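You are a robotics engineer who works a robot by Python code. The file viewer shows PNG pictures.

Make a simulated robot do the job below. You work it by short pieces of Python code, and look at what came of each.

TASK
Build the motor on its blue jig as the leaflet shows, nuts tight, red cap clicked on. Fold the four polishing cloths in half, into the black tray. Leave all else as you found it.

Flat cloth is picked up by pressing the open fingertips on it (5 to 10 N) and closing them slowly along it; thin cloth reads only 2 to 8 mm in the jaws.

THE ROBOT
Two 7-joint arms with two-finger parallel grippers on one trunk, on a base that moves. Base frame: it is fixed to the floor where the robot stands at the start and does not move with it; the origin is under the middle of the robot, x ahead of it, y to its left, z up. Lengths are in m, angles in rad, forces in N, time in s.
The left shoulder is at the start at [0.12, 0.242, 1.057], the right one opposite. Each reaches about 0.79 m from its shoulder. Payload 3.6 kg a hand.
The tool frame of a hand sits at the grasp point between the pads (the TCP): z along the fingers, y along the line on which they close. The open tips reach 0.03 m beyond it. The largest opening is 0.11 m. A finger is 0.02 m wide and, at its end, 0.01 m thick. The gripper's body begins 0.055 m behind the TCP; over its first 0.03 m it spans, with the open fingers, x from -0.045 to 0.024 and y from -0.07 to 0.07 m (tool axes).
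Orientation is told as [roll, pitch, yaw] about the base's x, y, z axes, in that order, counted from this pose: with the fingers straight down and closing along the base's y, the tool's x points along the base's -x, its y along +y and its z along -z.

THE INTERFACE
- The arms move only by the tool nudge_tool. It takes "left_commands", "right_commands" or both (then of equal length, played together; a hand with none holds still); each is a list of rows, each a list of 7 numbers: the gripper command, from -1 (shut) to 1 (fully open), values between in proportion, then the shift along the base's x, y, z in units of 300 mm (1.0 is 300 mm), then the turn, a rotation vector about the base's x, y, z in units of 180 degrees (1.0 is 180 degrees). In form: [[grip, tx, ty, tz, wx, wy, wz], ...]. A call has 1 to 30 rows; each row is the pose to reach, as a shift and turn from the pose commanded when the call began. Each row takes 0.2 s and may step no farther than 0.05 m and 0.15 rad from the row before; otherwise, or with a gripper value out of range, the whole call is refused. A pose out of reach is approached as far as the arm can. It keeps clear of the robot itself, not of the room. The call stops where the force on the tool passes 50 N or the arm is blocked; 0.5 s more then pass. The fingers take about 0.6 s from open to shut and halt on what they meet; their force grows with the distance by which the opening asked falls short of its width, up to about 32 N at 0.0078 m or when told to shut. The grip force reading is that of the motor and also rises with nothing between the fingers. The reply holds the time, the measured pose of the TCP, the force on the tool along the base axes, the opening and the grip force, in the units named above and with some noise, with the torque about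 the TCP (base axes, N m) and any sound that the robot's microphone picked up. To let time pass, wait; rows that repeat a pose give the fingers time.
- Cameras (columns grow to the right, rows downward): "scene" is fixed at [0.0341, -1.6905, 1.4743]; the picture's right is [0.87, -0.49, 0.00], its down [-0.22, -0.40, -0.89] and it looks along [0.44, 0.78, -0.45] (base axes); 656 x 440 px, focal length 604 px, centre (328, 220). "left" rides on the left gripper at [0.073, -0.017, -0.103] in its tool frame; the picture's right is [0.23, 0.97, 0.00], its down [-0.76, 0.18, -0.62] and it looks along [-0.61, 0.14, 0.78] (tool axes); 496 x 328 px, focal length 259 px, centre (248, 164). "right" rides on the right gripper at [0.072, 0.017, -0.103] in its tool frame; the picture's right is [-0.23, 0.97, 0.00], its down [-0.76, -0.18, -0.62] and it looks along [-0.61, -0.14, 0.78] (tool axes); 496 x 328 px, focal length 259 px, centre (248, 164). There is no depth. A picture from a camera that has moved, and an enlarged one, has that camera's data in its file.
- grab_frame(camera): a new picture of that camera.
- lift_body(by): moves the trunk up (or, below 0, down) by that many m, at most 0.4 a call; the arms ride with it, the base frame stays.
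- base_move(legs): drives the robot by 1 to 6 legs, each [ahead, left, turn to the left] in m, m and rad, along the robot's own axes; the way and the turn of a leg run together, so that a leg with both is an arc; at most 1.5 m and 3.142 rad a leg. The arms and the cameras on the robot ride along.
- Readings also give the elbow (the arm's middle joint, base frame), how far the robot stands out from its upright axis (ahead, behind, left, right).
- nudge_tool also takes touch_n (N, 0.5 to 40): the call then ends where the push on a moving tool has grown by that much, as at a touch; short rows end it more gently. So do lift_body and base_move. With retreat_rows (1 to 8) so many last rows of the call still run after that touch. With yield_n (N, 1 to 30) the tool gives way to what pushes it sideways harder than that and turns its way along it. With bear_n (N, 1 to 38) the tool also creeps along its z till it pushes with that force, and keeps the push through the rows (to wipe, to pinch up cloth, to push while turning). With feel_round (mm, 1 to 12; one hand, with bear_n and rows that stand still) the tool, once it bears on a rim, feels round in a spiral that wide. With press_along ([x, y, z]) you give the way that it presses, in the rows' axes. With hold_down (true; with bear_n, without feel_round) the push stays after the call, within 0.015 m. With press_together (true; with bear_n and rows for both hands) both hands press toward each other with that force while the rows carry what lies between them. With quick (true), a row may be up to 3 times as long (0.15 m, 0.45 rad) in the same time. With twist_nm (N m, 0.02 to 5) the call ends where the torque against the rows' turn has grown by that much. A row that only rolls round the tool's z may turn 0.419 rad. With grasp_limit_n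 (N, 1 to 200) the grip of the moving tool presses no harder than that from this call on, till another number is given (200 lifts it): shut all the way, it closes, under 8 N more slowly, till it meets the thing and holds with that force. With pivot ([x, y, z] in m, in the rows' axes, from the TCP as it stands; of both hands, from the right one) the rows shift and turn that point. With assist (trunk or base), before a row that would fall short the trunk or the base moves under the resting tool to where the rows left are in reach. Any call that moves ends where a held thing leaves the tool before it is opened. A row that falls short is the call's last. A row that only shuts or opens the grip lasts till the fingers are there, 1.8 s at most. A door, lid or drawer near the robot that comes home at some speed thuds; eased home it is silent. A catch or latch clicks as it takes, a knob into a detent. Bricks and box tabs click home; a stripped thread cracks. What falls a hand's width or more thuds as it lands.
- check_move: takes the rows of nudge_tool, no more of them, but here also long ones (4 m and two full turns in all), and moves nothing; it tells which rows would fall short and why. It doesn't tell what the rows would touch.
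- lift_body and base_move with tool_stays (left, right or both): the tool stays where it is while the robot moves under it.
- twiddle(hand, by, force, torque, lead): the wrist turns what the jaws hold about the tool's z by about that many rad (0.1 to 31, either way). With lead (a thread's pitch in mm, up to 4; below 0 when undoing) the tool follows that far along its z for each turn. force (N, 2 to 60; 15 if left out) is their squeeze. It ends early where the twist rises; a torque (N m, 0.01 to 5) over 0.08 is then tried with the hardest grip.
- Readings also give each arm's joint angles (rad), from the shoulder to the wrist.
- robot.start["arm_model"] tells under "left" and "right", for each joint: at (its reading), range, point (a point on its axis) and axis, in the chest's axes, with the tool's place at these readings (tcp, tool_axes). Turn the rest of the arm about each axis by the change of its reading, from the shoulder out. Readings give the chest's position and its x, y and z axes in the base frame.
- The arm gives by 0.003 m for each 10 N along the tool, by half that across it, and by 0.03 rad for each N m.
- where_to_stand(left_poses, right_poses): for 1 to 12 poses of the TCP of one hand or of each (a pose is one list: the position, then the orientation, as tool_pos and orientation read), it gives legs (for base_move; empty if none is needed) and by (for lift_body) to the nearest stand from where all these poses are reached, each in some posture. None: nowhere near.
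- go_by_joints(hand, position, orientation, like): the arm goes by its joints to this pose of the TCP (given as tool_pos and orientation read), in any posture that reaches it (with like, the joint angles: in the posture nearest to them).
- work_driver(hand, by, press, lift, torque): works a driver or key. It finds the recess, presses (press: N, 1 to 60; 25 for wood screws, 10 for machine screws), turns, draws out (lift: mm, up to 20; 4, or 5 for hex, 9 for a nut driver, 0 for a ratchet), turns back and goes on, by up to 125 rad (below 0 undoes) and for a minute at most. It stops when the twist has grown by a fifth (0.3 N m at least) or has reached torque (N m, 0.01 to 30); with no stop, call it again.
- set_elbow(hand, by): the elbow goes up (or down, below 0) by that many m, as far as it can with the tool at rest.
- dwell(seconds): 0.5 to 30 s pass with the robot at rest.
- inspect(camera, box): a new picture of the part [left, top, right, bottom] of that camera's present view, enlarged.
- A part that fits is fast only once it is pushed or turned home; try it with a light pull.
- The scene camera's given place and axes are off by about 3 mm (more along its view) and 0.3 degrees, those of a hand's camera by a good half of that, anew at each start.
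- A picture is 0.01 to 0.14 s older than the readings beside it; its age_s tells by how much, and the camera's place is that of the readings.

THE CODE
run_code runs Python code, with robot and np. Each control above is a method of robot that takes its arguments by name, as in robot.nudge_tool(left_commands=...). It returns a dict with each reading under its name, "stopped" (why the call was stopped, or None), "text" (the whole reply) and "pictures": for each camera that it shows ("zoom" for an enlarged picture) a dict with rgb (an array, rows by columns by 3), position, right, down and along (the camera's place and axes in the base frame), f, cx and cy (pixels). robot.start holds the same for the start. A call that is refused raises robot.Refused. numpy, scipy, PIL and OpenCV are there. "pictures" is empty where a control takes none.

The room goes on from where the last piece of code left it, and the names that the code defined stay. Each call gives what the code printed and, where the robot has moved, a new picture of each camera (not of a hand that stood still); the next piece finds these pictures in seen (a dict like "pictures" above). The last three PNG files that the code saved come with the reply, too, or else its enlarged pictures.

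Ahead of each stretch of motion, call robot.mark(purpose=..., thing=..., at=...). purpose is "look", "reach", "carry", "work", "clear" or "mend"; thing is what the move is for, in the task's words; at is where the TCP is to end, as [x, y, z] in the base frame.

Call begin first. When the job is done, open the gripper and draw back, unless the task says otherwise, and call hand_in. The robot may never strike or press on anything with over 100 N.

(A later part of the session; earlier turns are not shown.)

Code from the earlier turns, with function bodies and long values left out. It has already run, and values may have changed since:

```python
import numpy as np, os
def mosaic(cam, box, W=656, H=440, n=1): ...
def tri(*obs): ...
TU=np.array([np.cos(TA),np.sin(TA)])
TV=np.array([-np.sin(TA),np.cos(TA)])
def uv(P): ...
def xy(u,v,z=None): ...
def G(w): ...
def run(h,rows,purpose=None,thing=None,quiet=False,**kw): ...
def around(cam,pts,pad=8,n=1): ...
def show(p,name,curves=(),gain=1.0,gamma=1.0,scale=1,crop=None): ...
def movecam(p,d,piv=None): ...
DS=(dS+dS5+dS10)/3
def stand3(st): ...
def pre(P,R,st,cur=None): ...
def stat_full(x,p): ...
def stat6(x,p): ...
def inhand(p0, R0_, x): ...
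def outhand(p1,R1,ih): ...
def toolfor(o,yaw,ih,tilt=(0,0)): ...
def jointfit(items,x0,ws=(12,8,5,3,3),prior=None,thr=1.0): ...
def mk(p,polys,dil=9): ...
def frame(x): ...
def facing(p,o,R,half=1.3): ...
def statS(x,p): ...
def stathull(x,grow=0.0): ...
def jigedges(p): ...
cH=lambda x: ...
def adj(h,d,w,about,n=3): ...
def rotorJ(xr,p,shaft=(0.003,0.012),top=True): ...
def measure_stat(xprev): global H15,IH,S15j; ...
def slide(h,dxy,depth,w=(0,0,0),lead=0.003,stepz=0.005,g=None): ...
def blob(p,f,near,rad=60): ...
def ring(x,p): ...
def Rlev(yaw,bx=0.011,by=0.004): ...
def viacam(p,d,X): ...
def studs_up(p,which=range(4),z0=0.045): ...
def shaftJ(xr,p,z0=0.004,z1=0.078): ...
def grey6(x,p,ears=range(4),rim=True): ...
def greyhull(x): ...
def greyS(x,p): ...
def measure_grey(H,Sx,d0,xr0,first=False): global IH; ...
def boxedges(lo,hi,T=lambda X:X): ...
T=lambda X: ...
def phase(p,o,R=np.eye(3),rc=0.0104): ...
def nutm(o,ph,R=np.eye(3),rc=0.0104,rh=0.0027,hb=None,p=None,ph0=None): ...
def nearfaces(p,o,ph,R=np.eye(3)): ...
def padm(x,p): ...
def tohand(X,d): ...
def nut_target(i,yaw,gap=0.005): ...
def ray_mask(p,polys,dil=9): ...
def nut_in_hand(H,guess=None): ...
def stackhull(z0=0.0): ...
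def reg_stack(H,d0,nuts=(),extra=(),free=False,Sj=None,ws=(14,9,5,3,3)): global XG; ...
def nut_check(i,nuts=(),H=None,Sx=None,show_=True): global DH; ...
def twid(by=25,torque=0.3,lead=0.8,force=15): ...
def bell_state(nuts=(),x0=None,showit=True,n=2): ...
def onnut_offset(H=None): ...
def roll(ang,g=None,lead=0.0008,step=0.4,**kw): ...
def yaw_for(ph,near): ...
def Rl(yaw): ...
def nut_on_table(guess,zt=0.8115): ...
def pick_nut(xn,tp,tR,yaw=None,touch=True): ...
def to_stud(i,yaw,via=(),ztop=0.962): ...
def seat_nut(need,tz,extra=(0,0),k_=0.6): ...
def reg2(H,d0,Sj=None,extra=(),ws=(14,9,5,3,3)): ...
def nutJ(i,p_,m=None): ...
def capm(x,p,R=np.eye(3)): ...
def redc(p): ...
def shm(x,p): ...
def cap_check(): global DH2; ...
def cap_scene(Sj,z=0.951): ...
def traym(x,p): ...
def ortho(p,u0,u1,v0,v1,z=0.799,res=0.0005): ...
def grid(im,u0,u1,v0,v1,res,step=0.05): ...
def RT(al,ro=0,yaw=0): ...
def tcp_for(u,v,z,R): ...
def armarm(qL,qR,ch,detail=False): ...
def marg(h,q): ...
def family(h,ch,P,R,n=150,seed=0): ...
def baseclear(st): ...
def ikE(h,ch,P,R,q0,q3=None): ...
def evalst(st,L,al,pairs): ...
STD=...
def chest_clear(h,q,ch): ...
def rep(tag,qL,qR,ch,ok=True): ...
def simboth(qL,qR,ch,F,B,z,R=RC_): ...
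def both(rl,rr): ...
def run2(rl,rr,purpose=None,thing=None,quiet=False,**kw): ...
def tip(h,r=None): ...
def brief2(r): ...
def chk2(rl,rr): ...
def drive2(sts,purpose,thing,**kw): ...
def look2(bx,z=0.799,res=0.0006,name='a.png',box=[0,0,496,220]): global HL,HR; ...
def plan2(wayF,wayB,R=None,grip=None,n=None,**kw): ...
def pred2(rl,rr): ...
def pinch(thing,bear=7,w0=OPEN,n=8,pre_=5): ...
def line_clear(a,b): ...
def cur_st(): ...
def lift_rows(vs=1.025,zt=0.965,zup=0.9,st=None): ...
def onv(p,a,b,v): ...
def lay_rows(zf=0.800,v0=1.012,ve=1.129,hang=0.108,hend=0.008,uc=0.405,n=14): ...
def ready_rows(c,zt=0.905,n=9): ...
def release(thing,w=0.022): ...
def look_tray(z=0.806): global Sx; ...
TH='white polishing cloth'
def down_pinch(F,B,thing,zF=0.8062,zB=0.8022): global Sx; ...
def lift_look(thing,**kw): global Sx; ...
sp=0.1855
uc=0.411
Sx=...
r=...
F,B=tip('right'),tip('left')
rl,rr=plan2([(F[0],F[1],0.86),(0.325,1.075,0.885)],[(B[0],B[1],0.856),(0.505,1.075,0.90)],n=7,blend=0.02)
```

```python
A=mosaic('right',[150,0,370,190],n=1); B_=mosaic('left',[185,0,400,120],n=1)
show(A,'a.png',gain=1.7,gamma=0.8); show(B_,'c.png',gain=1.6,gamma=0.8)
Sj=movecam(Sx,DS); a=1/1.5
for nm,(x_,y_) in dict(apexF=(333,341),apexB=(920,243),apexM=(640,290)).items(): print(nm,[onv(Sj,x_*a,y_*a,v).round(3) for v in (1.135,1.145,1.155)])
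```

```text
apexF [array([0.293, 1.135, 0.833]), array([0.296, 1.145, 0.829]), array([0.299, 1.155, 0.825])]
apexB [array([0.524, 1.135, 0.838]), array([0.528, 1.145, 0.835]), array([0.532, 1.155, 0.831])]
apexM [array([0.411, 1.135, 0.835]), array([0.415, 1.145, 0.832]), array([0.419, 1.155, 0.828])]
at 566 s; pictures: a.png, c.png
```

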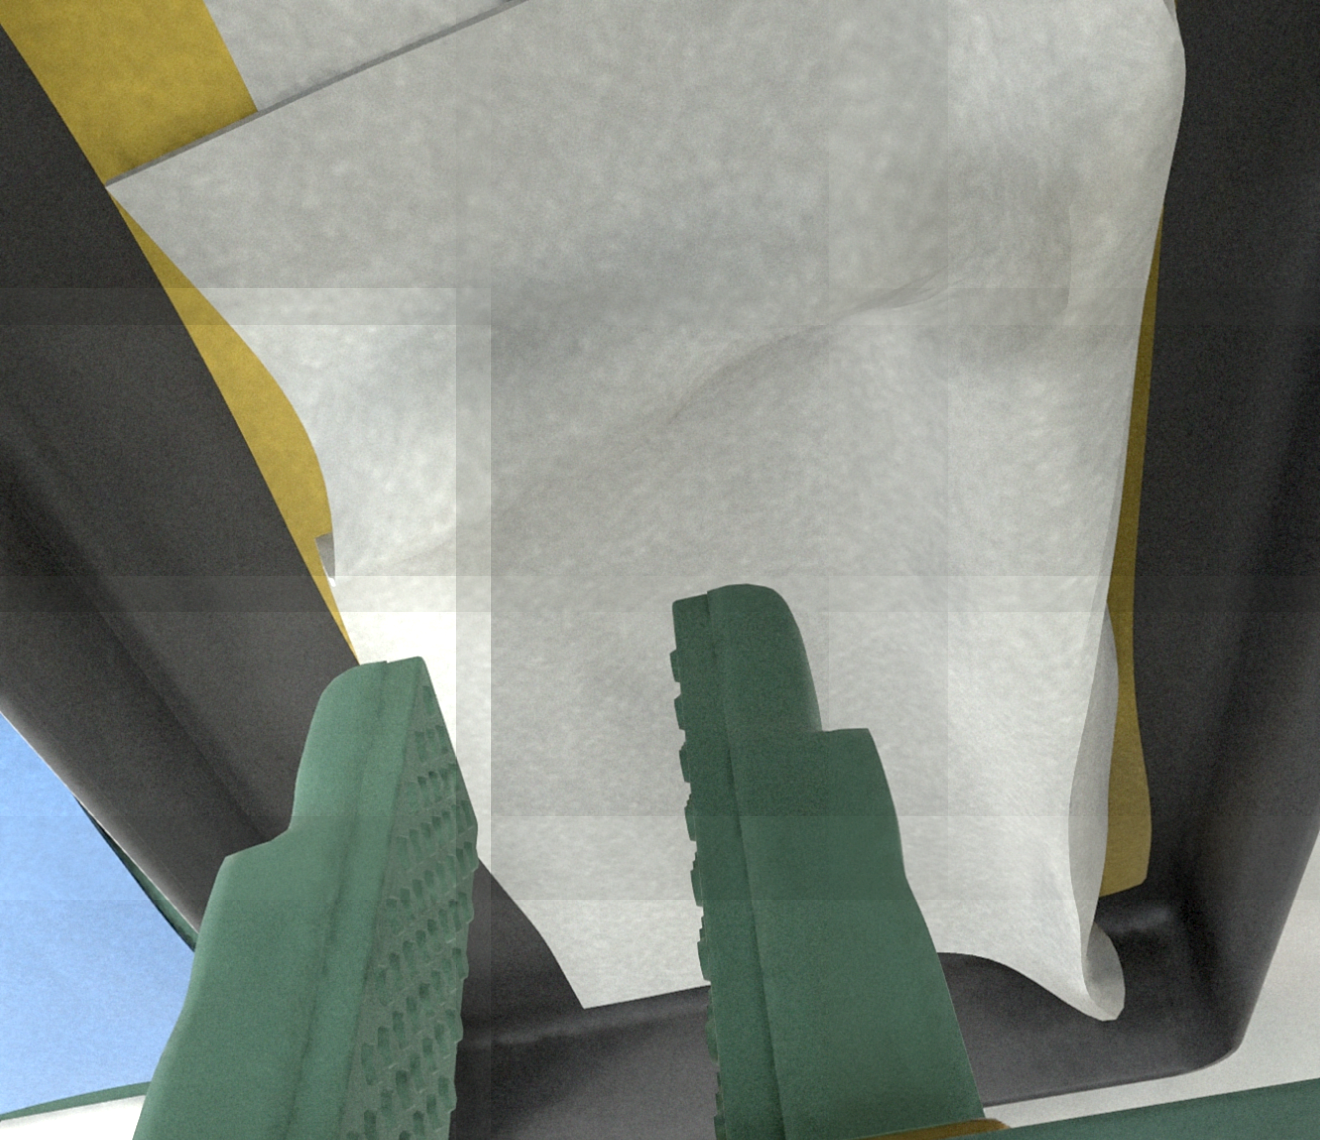

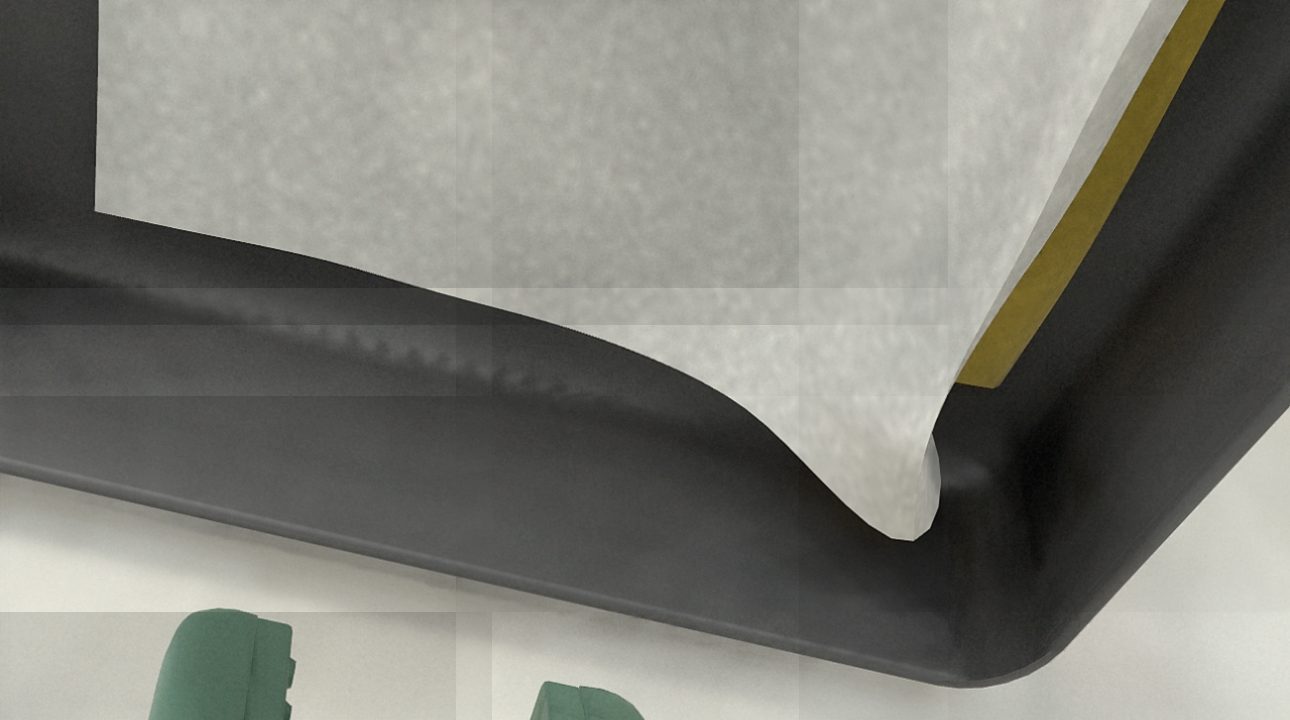

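```python
print('apexB',[uv(x) if i==0 else x for i,x in enumerate(tri((B_,905,540),(Sj,920/1.5,243/1.5)))])
rl,rr=plan2([(0.322,1.1405,0.862),(0.322,1.1405,0.8195)],[(0.506,1.137,0.858),(0.506,1.137,0.8145)],grip=G(0.027),gspan=(0,0.3),n=8,blend=0.015); pred2(rl,rr)
if chk2(rl,rr):
    r=run2(rl,rr,'mend',TH)
    show(mosaic('right',[170,30,330,190],n=1),'a.png',gain=1.7,gamma=0.8); show(mosaic('left',[170,0,340,170],n=1),'c.png',gain=1.6,gamma=0.8)
    Sx=around('scene',[xy(u,v,z) for u in (0.22,0.56) for v in (0.97,1.2) for z in (0.8,0.88)],n=2); show(Sx,'b.png',gain=1.3,gamma=0.8,scale=1.5)
```

```text
apexB [array([0.5306, 1.1462, 0.8355]), [0.0024, 0.0024]]
pred         True L [ 1.72  0.51 -1.47  1.28  1.59 -1.61  1.48] R [ 1.97 -0.3  -1.81  1.26  1.79 -1.5   1.87] aa (0.023, 'cam', 'box') chest 0.28 0.12 env 0.042 0.226 elb z 1.02 1.08
check: every row is in reach
t 568.0 stopped None base [-0.232  1.077] -0.198 chest z 1.0632
   left tip [0.5054 1.1371 0.8133] ori [-0.002 -0.402 -0.077] F [0.3, 0.0, 0.0] w 0.0253 gf 0.1 q [ 1.71  0.51 -1.46  1.28  1.58 -1.61  1.48] elb [0.24 1.36 1.02]
   right tip [0.3226 1.14   0.8198] ori [-0.002 -0.4   -0.077] F [-0.5, 0.5, 0.3] w 0.0253 gf 0.1 q [ 1.96 -0.3  -1.81  1.26  1.79 -1.51  1.86] elb [0.14 0.87 1.08]
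at 568 s; pictures: scene, right, left, a.png, c.png, b.png
```

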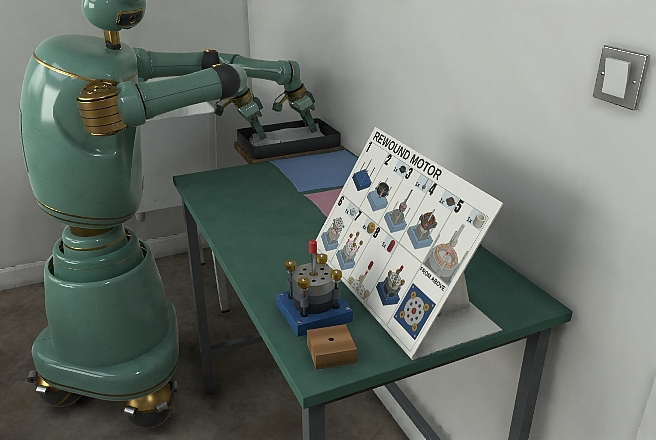

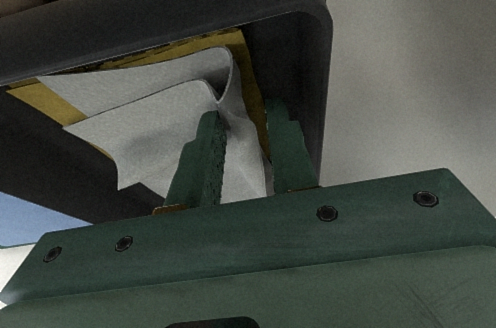

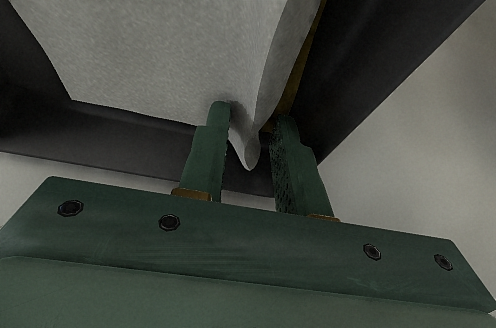

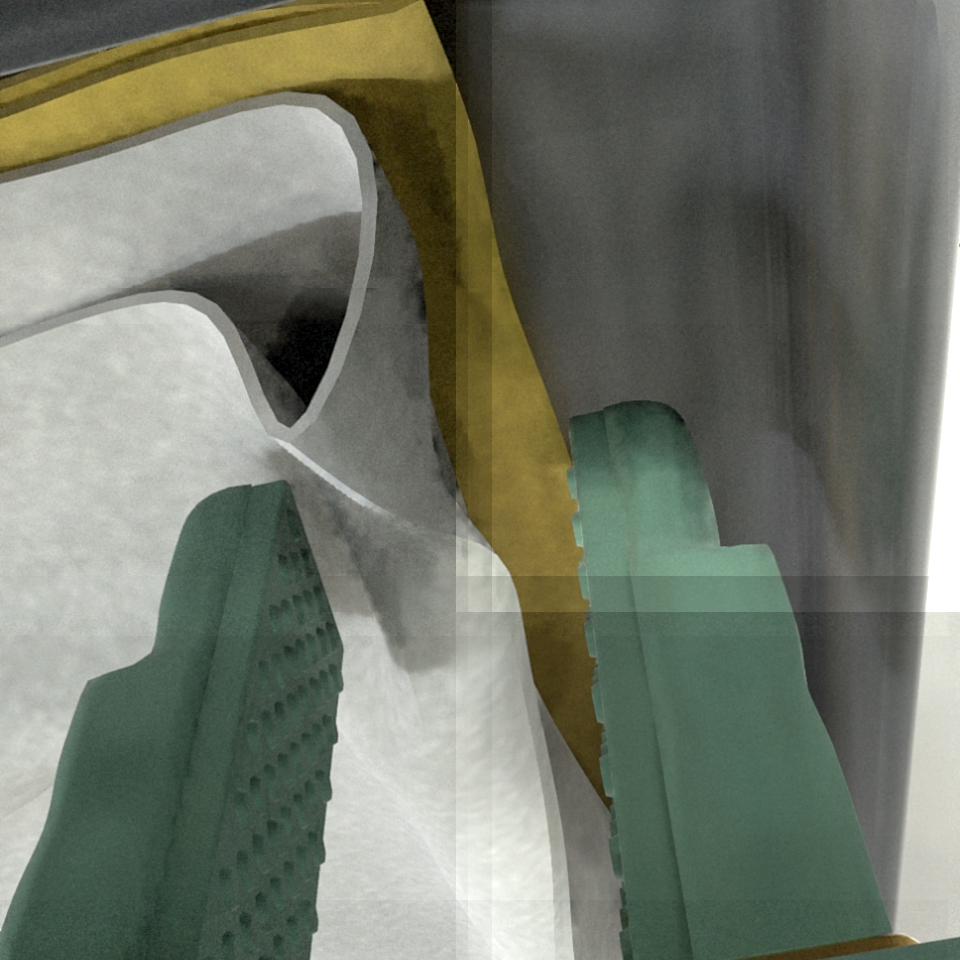

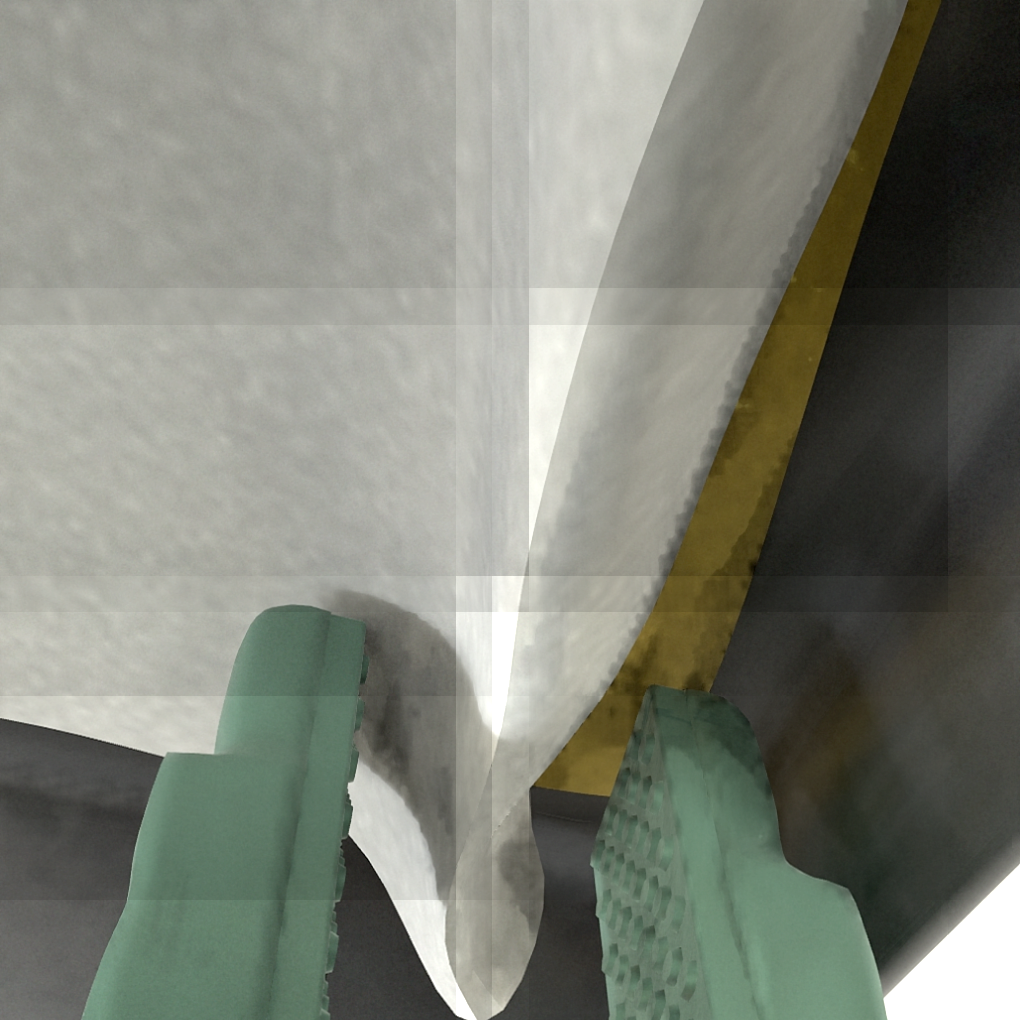

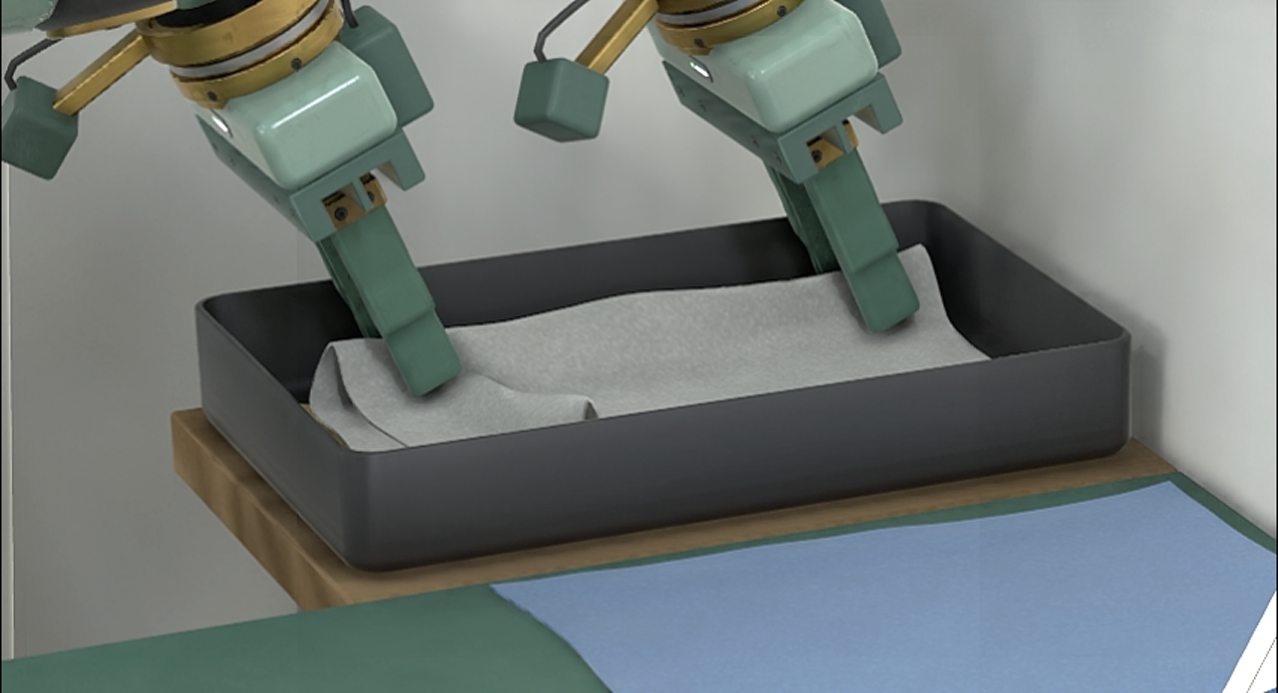

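```python
rows=[[G(0.014),0,0,0,0,0,0],[-1.0,0,0,0,0,0,0]]
r=run2(rows,rows,'mend',TH)
F,B=tip('right'),tip('left')
if min(r['left_grasp_force'],r['right_grasp_force'])>6:
    wF=[(F[0],F[1]-0.005,0.835),(F[0],1.045,0.925),(F[0],1.04,0.968)]; wB=[(B[0],B[1]-0.005,0.83),(B[0],1.041,0.92),(B[0],1.036,0.962)]
    rl,rr=plan2(wF,wB,n=12,blend=0.02); pred2(rl,rr)
    if chk2(rl,rr):
        r=run2(rl,rr,'mend',TH)
        Sx=around('scene',[xy(u,v,z) for u in (0.22,0.56) for v in (0.97,1.2) for z in (0.8,0.99)],n=2); show(Sx,'b.png',gain=1.2,gamma=0.85,scale=1.5)
        show(mosaic('right',[150,0,400,190],n=1),'a.png',gain=1.6,gamma=0.8,scale=0.8)
```

```text
t 578.1 stopped None base [-0.232  1.077] -0.198 chest z 1.0631
   left tip [0.506  1.1372 0.8136] ori [-0.002 -0.4   -0.077] F [-0.2, 0.2, 0.4] w 0.0025 gf 32.1 q [ 1.71  0.51 -1.46  1.27  1.59 -1.61  1.48] elb [0.24 1.36 1.02]
   right tip [0.3223 1.14   0.82  ] ori [-0.002 -0.4   -0.075] F [-0.1, 0.2, 0.2] w 0.0087 gf 13.5 q [ 1.96 -0.3  -1.81  1.26  1.79 -1.51  1.86] elb [0.14 0.87 1.08]
pred         True L [ 1.98  0.16 -1.4   0.91  1.84 -1.89  1.53] R [ 2.24  0.04 -1.66  1.51  2.09 -1.68  1.8 ] aa (0.024, 'cam', 'box') chest 0.24 0.13 env 0.042 0.226 elb z 1.10 1.17
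check: every row is in reach
t 581.0 stopped None base [-0.232  1.077] -0.198 chest z 1.064
   left tip [0.5059 1.0356 0.9618] ori [ 0.    -0.4   -0.077] F [-0.2, -0.4, -0.3] w 0.0025 gf 32.1 q [ 1.98  0.16 -1.42  0.91  1.84 -1.89  1.53] elb [0.24 1.25 1.1 ]
   right tip [0.3224 1.0401 0.9673] ori [ 0.    -0.399 -0.082] F [-0.3, 0.4, 0.1] w 0.0087 gf 13.7 q [ 2.24  0.04 -1.66  1.51  2.09 -1.68  1.8 ] elb [0.13 0.78 1.18]
at 582 s; pictures: scene, right, left, b.png, a.png
```

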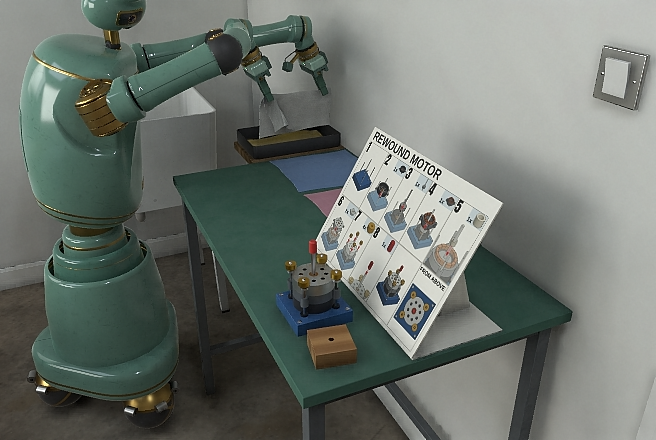

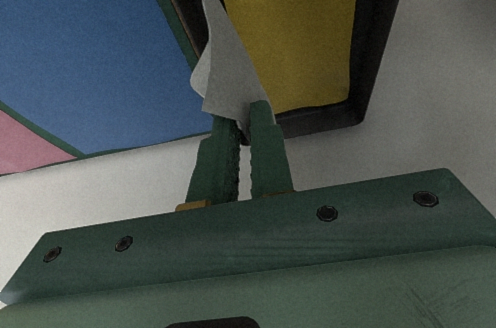

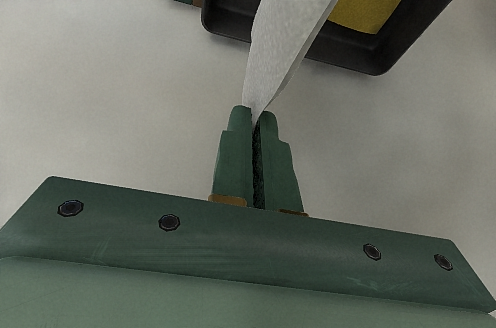

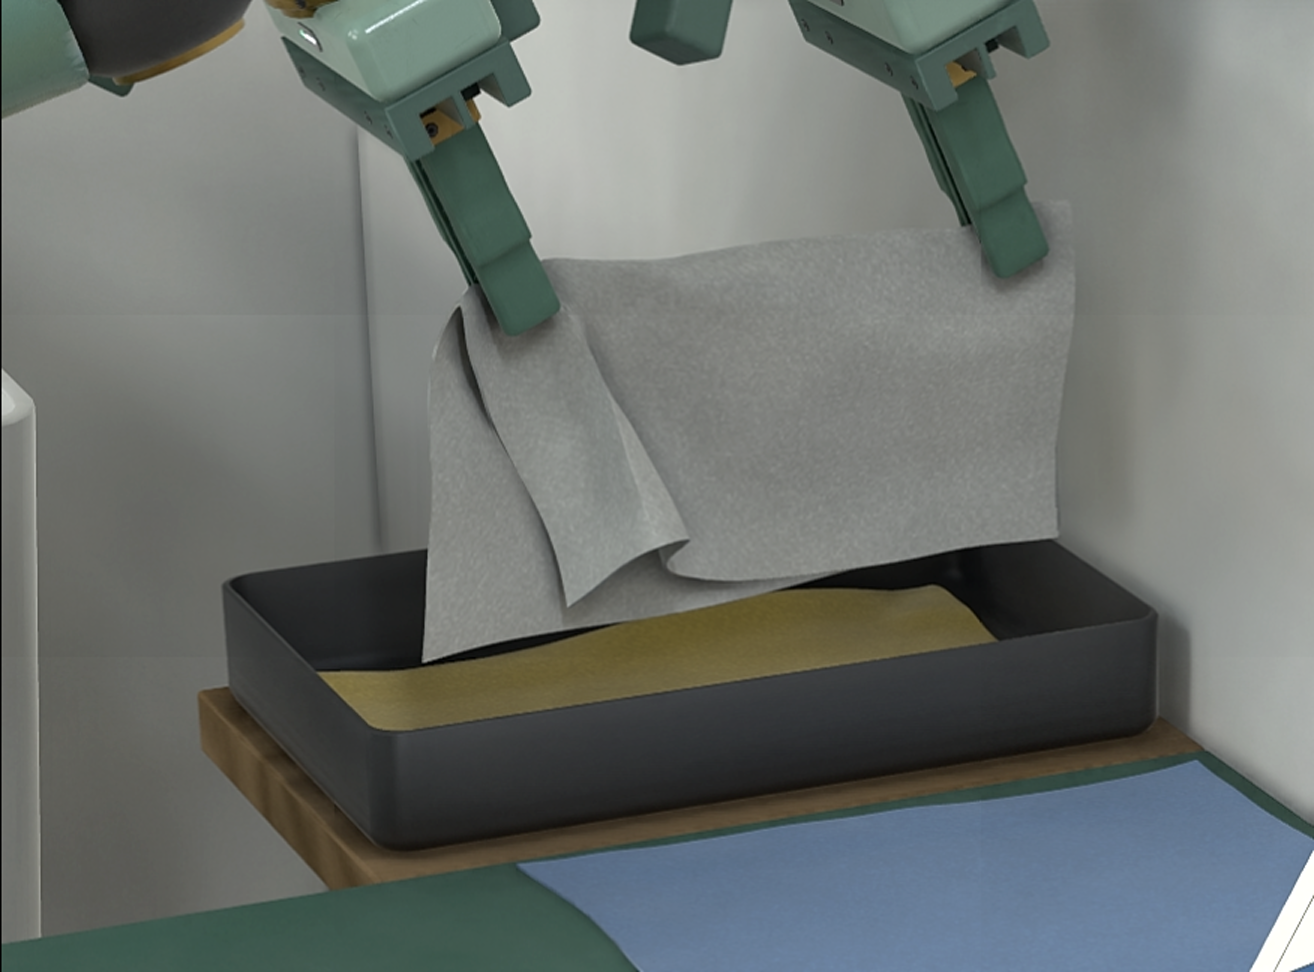

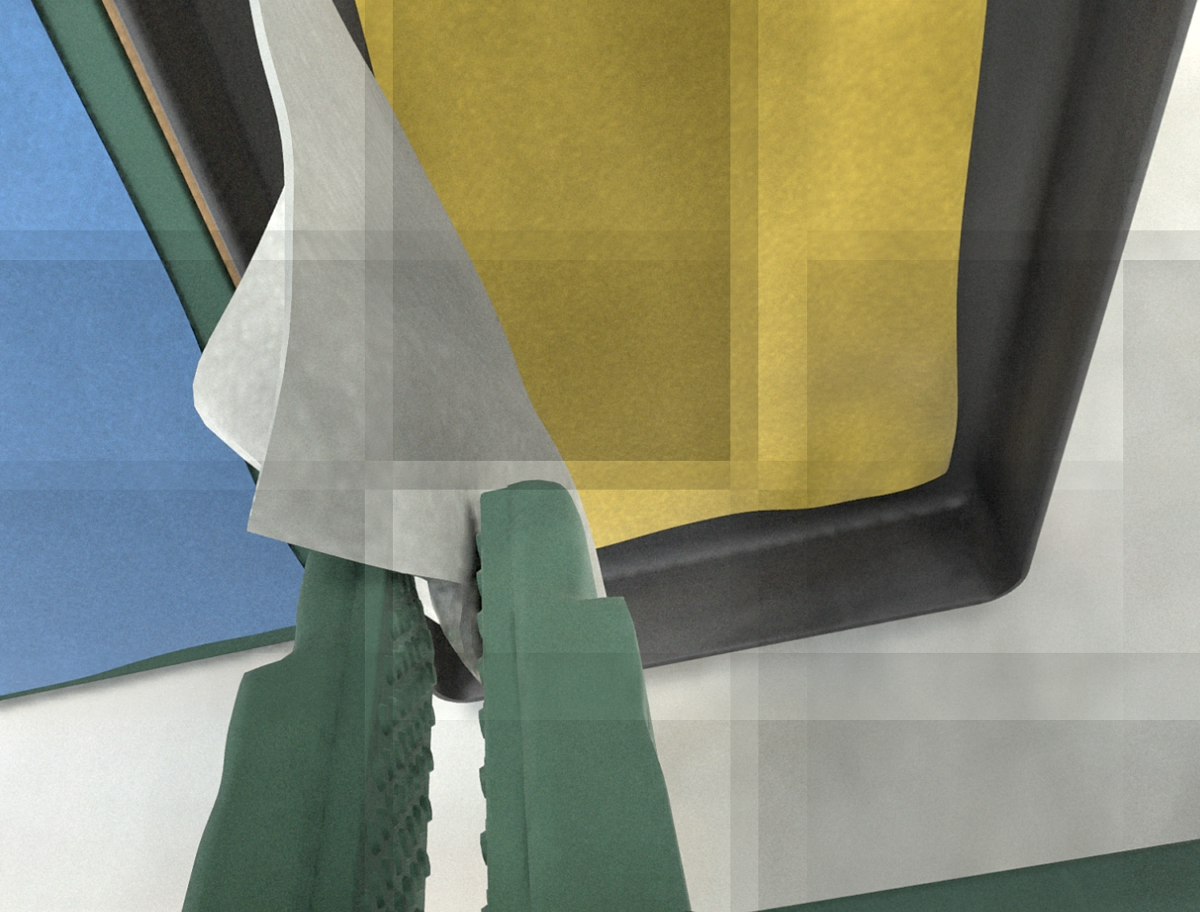

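```python
def comb(d,n=6,lim=2,touch=9):
    global Sx
    D=d[0]*np.r_[TU,0]+d[1]*np.r_[TV,0]+[0,0,d[2]]
    rows=[[-1.0,0,0,0,0,0,0]]*2+[[-1.0]+list(D*f/.3)+[0,0,0] for f in np.arange(1,n+1)/n]
    r=run('right',rows,'mend',TH,quiet=True,grasp_limit_n=lim,touch_n=touch); brief2(r)
    Sx=around('scene',[xy(u,v,z) for u in (0.22,0.56) for v in (0.97,1.2) for z in (0.8,0.99)],n=1); show(Sx,'b.png',gain=1.2,gamma=0.85,scale=1.5)
    show(mosaic('right',[170,0,330,160],n=1),'a.png',gain=1.6,gamma=0.8,scale=0.8)
comb((-0.012,0,0))
```

```text
t 583.7 stopped None base [-0.232  1.077] -0.198 chest z 1.0641
   left tip [0.5053 1.0356 0.962 ] ori [ 0.    -0.398 -0.077] F [-2.9, 0.1, -0.1] w 0.0025 gf 31.7 q [ 1.99  0.16 -1.41  0.91  1.85 -1.89  1.54] elb [0.24 1.25 1.11]
   right tip [0.3108 1.0404 0.968 ] ori [-0.002 -0.403 -0.082] F [2.8, -0.2, 0.0] w 0.009 gf 14.5 q [ 2.26  0.05 -1.66  1.56  2.09 -1.68  1.84] elb [0.12 0.77 1.18]
at 584 s; pictures: scene, right, b.png, a.png
```

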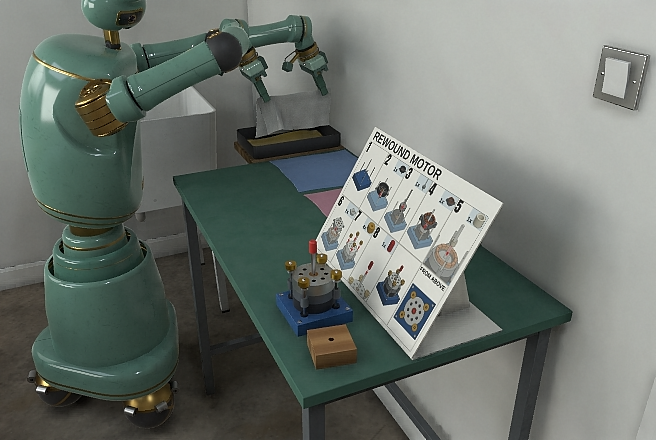

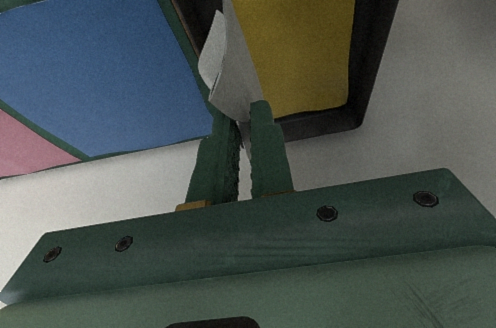

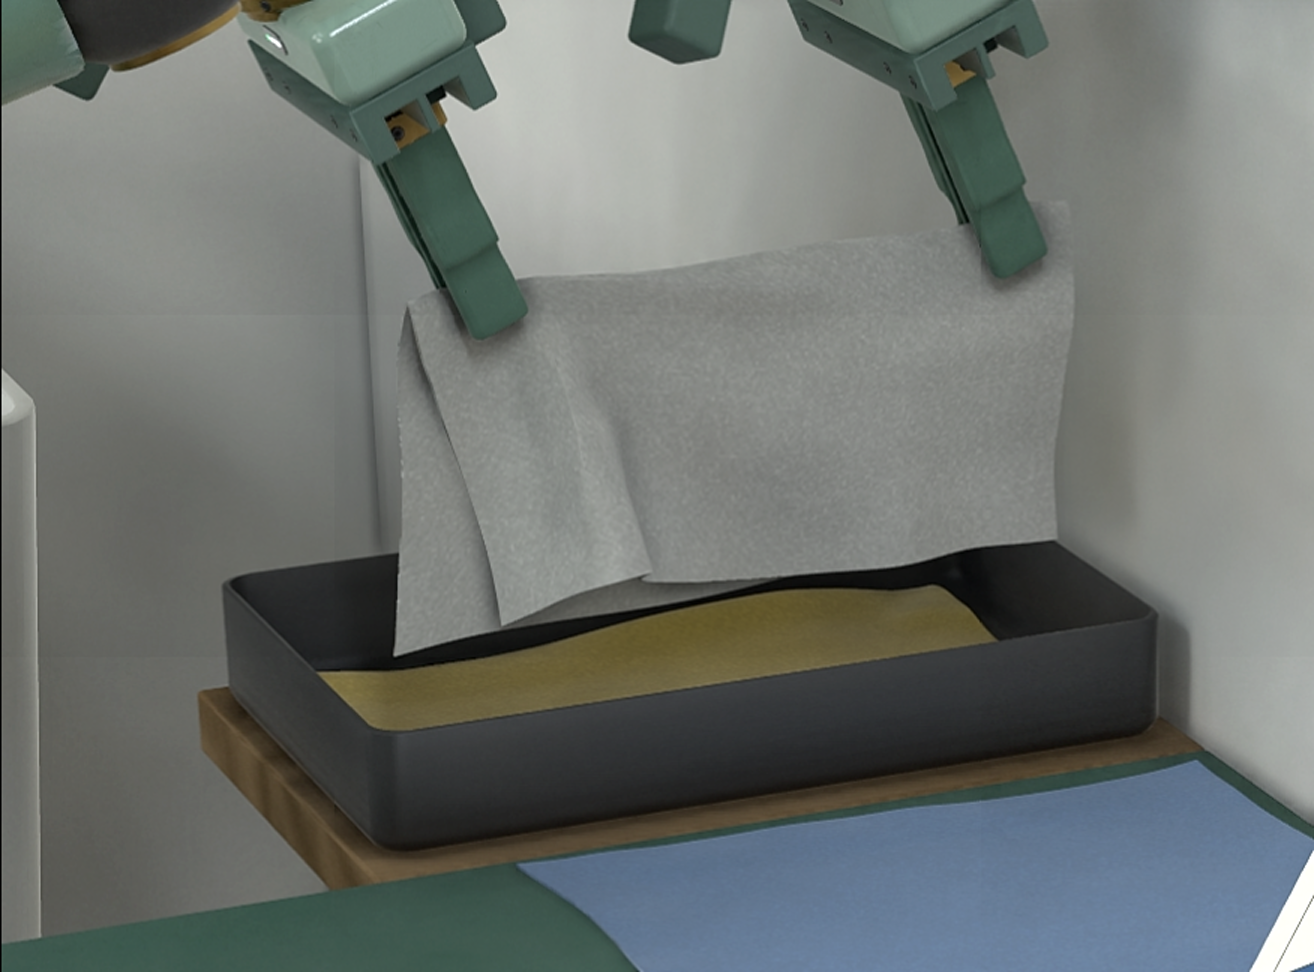

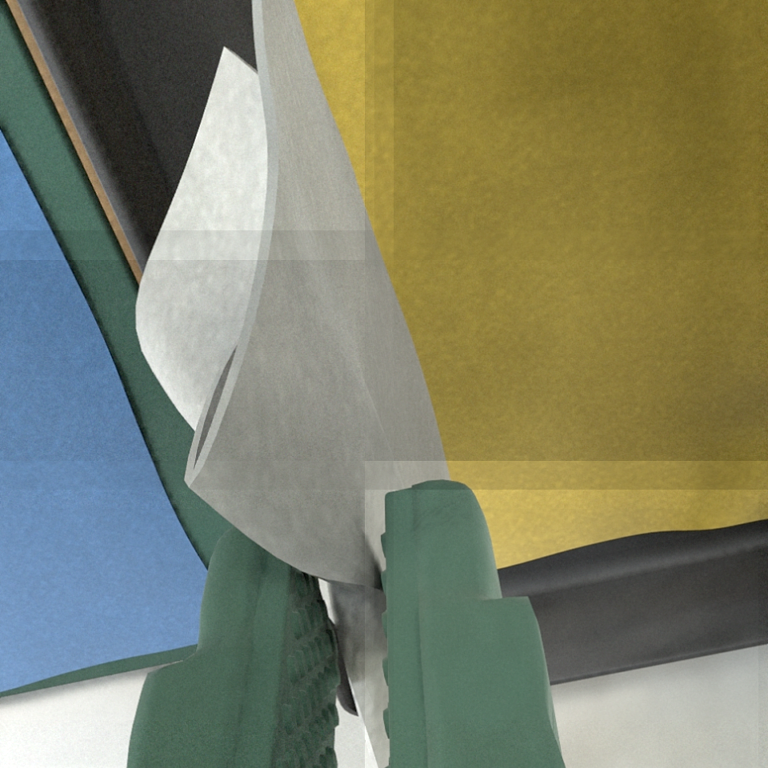

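```python
comb((-0.010,0,0),n=5)
```

```text
t 586.5 stopped None base [-0.232  1.077] -0.198 chest z 1.0641
   left tip [0.5055 1.0357 0.962 ] ori [ 0.    -0.398 -0.077] F [-2.1, 0.2, -0.1] w 0.0025 gf 32.3 q [ 1.99  0.16 -1.41  0.91  1.85 -1.89  1.53] elb [0.24 1.25 1.11]
   right tip [0.3007 1.0401 0.9674] ori [ 0.003 -0.4   -0.084] F [1.9, 0.0, 0.0] w 0.003 gf 3.7 q [ 2.27  0.06 -1.66  1.61  2.1  -1.68  1.87] elb [0.12 0.77 1.18]
at 587 s; pictures: scene, right, b.png, a.png
```

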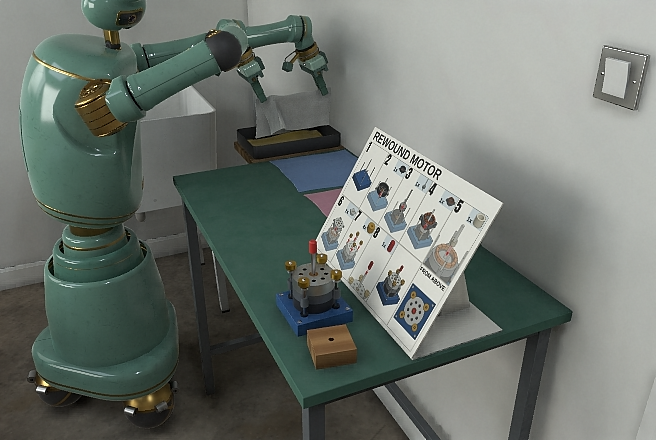

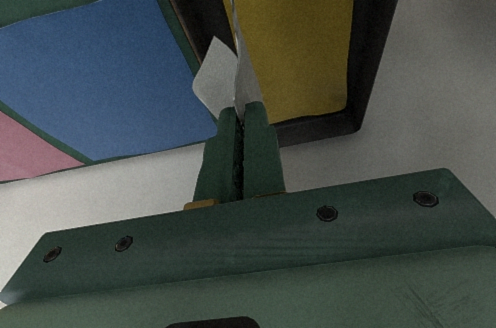

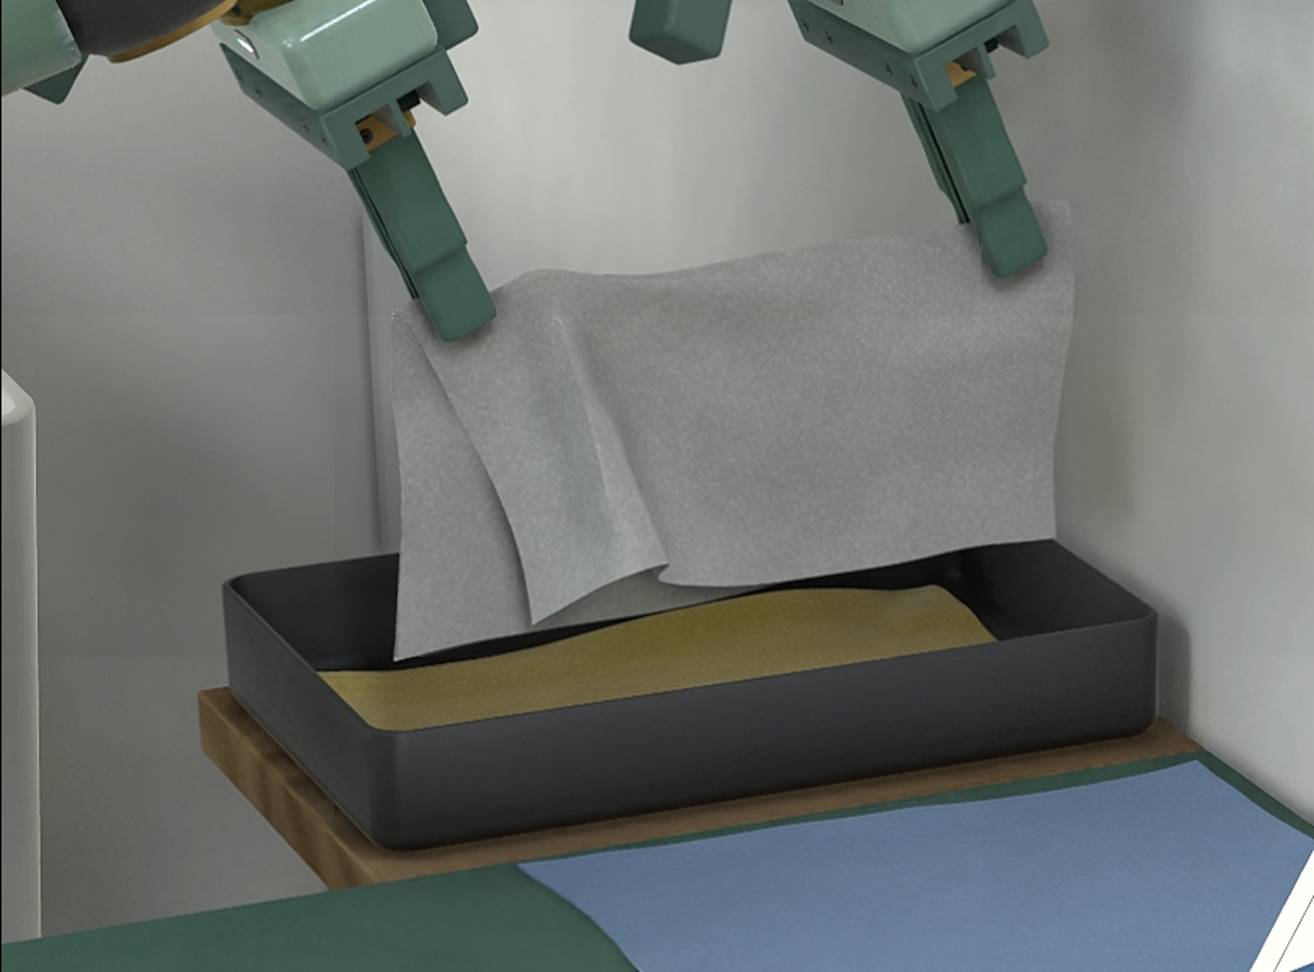

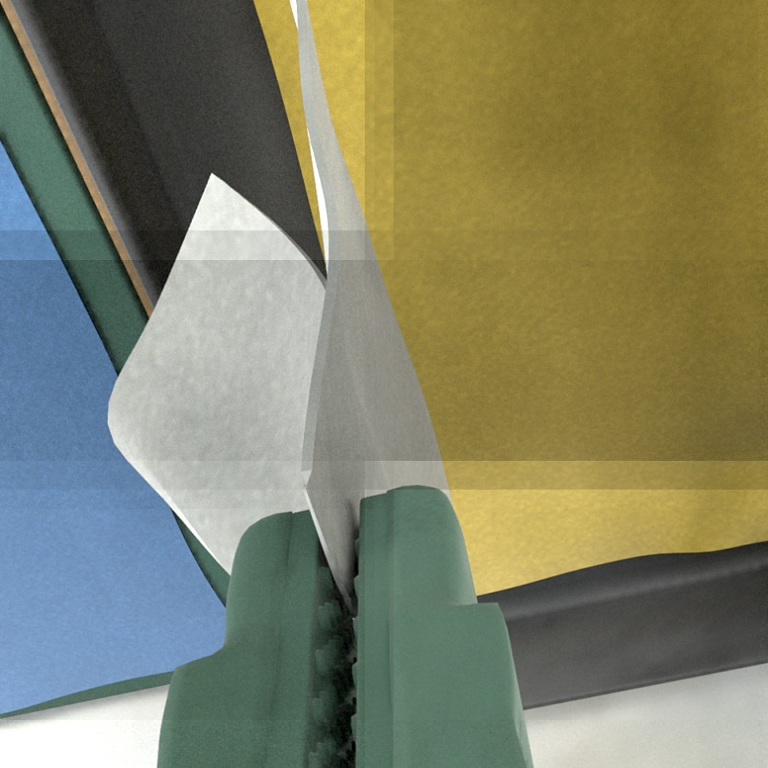

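```python
def lay2(uF,uB,zf,v0,ve,hang,hend,n=13,dzF=0.004):
    D=ve-v0; prof=[(0,hang+0.012),(0.012,hang-0.002),(0.030,hang-0.014)]
    a3,h3=prof[-1]; prof+=[(a3+(D-a3)*f,h3+(hend-h3)*g) for f,g in ((0.33,0.27),(0.67,0.62),(1,1))]
    return plan2([(uF,v0+a+0.004,zf+h+dzF) for a,h in prof],[(uB,v0+a,zf+h) for a,h in prof],n=n,blend=0.012)
rl,rr=lay2(0.3035,0.506,0.805,1.024,1.128,0.103,0.016,dzF=0.010); pred2(rl,rr)
if chk2(rl,rr):
    r=run2(rl,rr,'carry',TH); look_tray(0.809)
```

```text
pred         True L [ 1.74  0.48 -1.47  1.26  1.61 -1.62  1.49] R [ 2.01 -0.25 -1.8   1.38  1.81 -1.53  1.95] aa (0.042, 'cam', 'box') chest 0.27 0.12 env 0.042 0.245 elb z 1.03 1.10
check: every row is in reach
t 590.5 stopped None base [-0.232  1.077] -0.198 chest z 1.0648
   left tip [0.5062 1.1281 0.8207] ori [ 0.005 -0.403 -0.082] F [-0.4, 0.0, 0.2] w 0.0025 gf 32.0 q [ 1.74  0.48 -1.48  1.26  1.6  -1.62  1.49] elb [0.24 1.35 1.03]
   right tip [0.3037 1.1321 0.8312] ori [ 0.003 -0.396 -0.079] F [0.3, 0.2, 0.2] w 0.003 gf 3.2 q [ 2.   -0.25 -1.81  1.38  1.81 -1.52  1.94] elb [0.14 0.86 1.1 ]
at 590 s; pictures: scene, right, left, a.png, b.png
```

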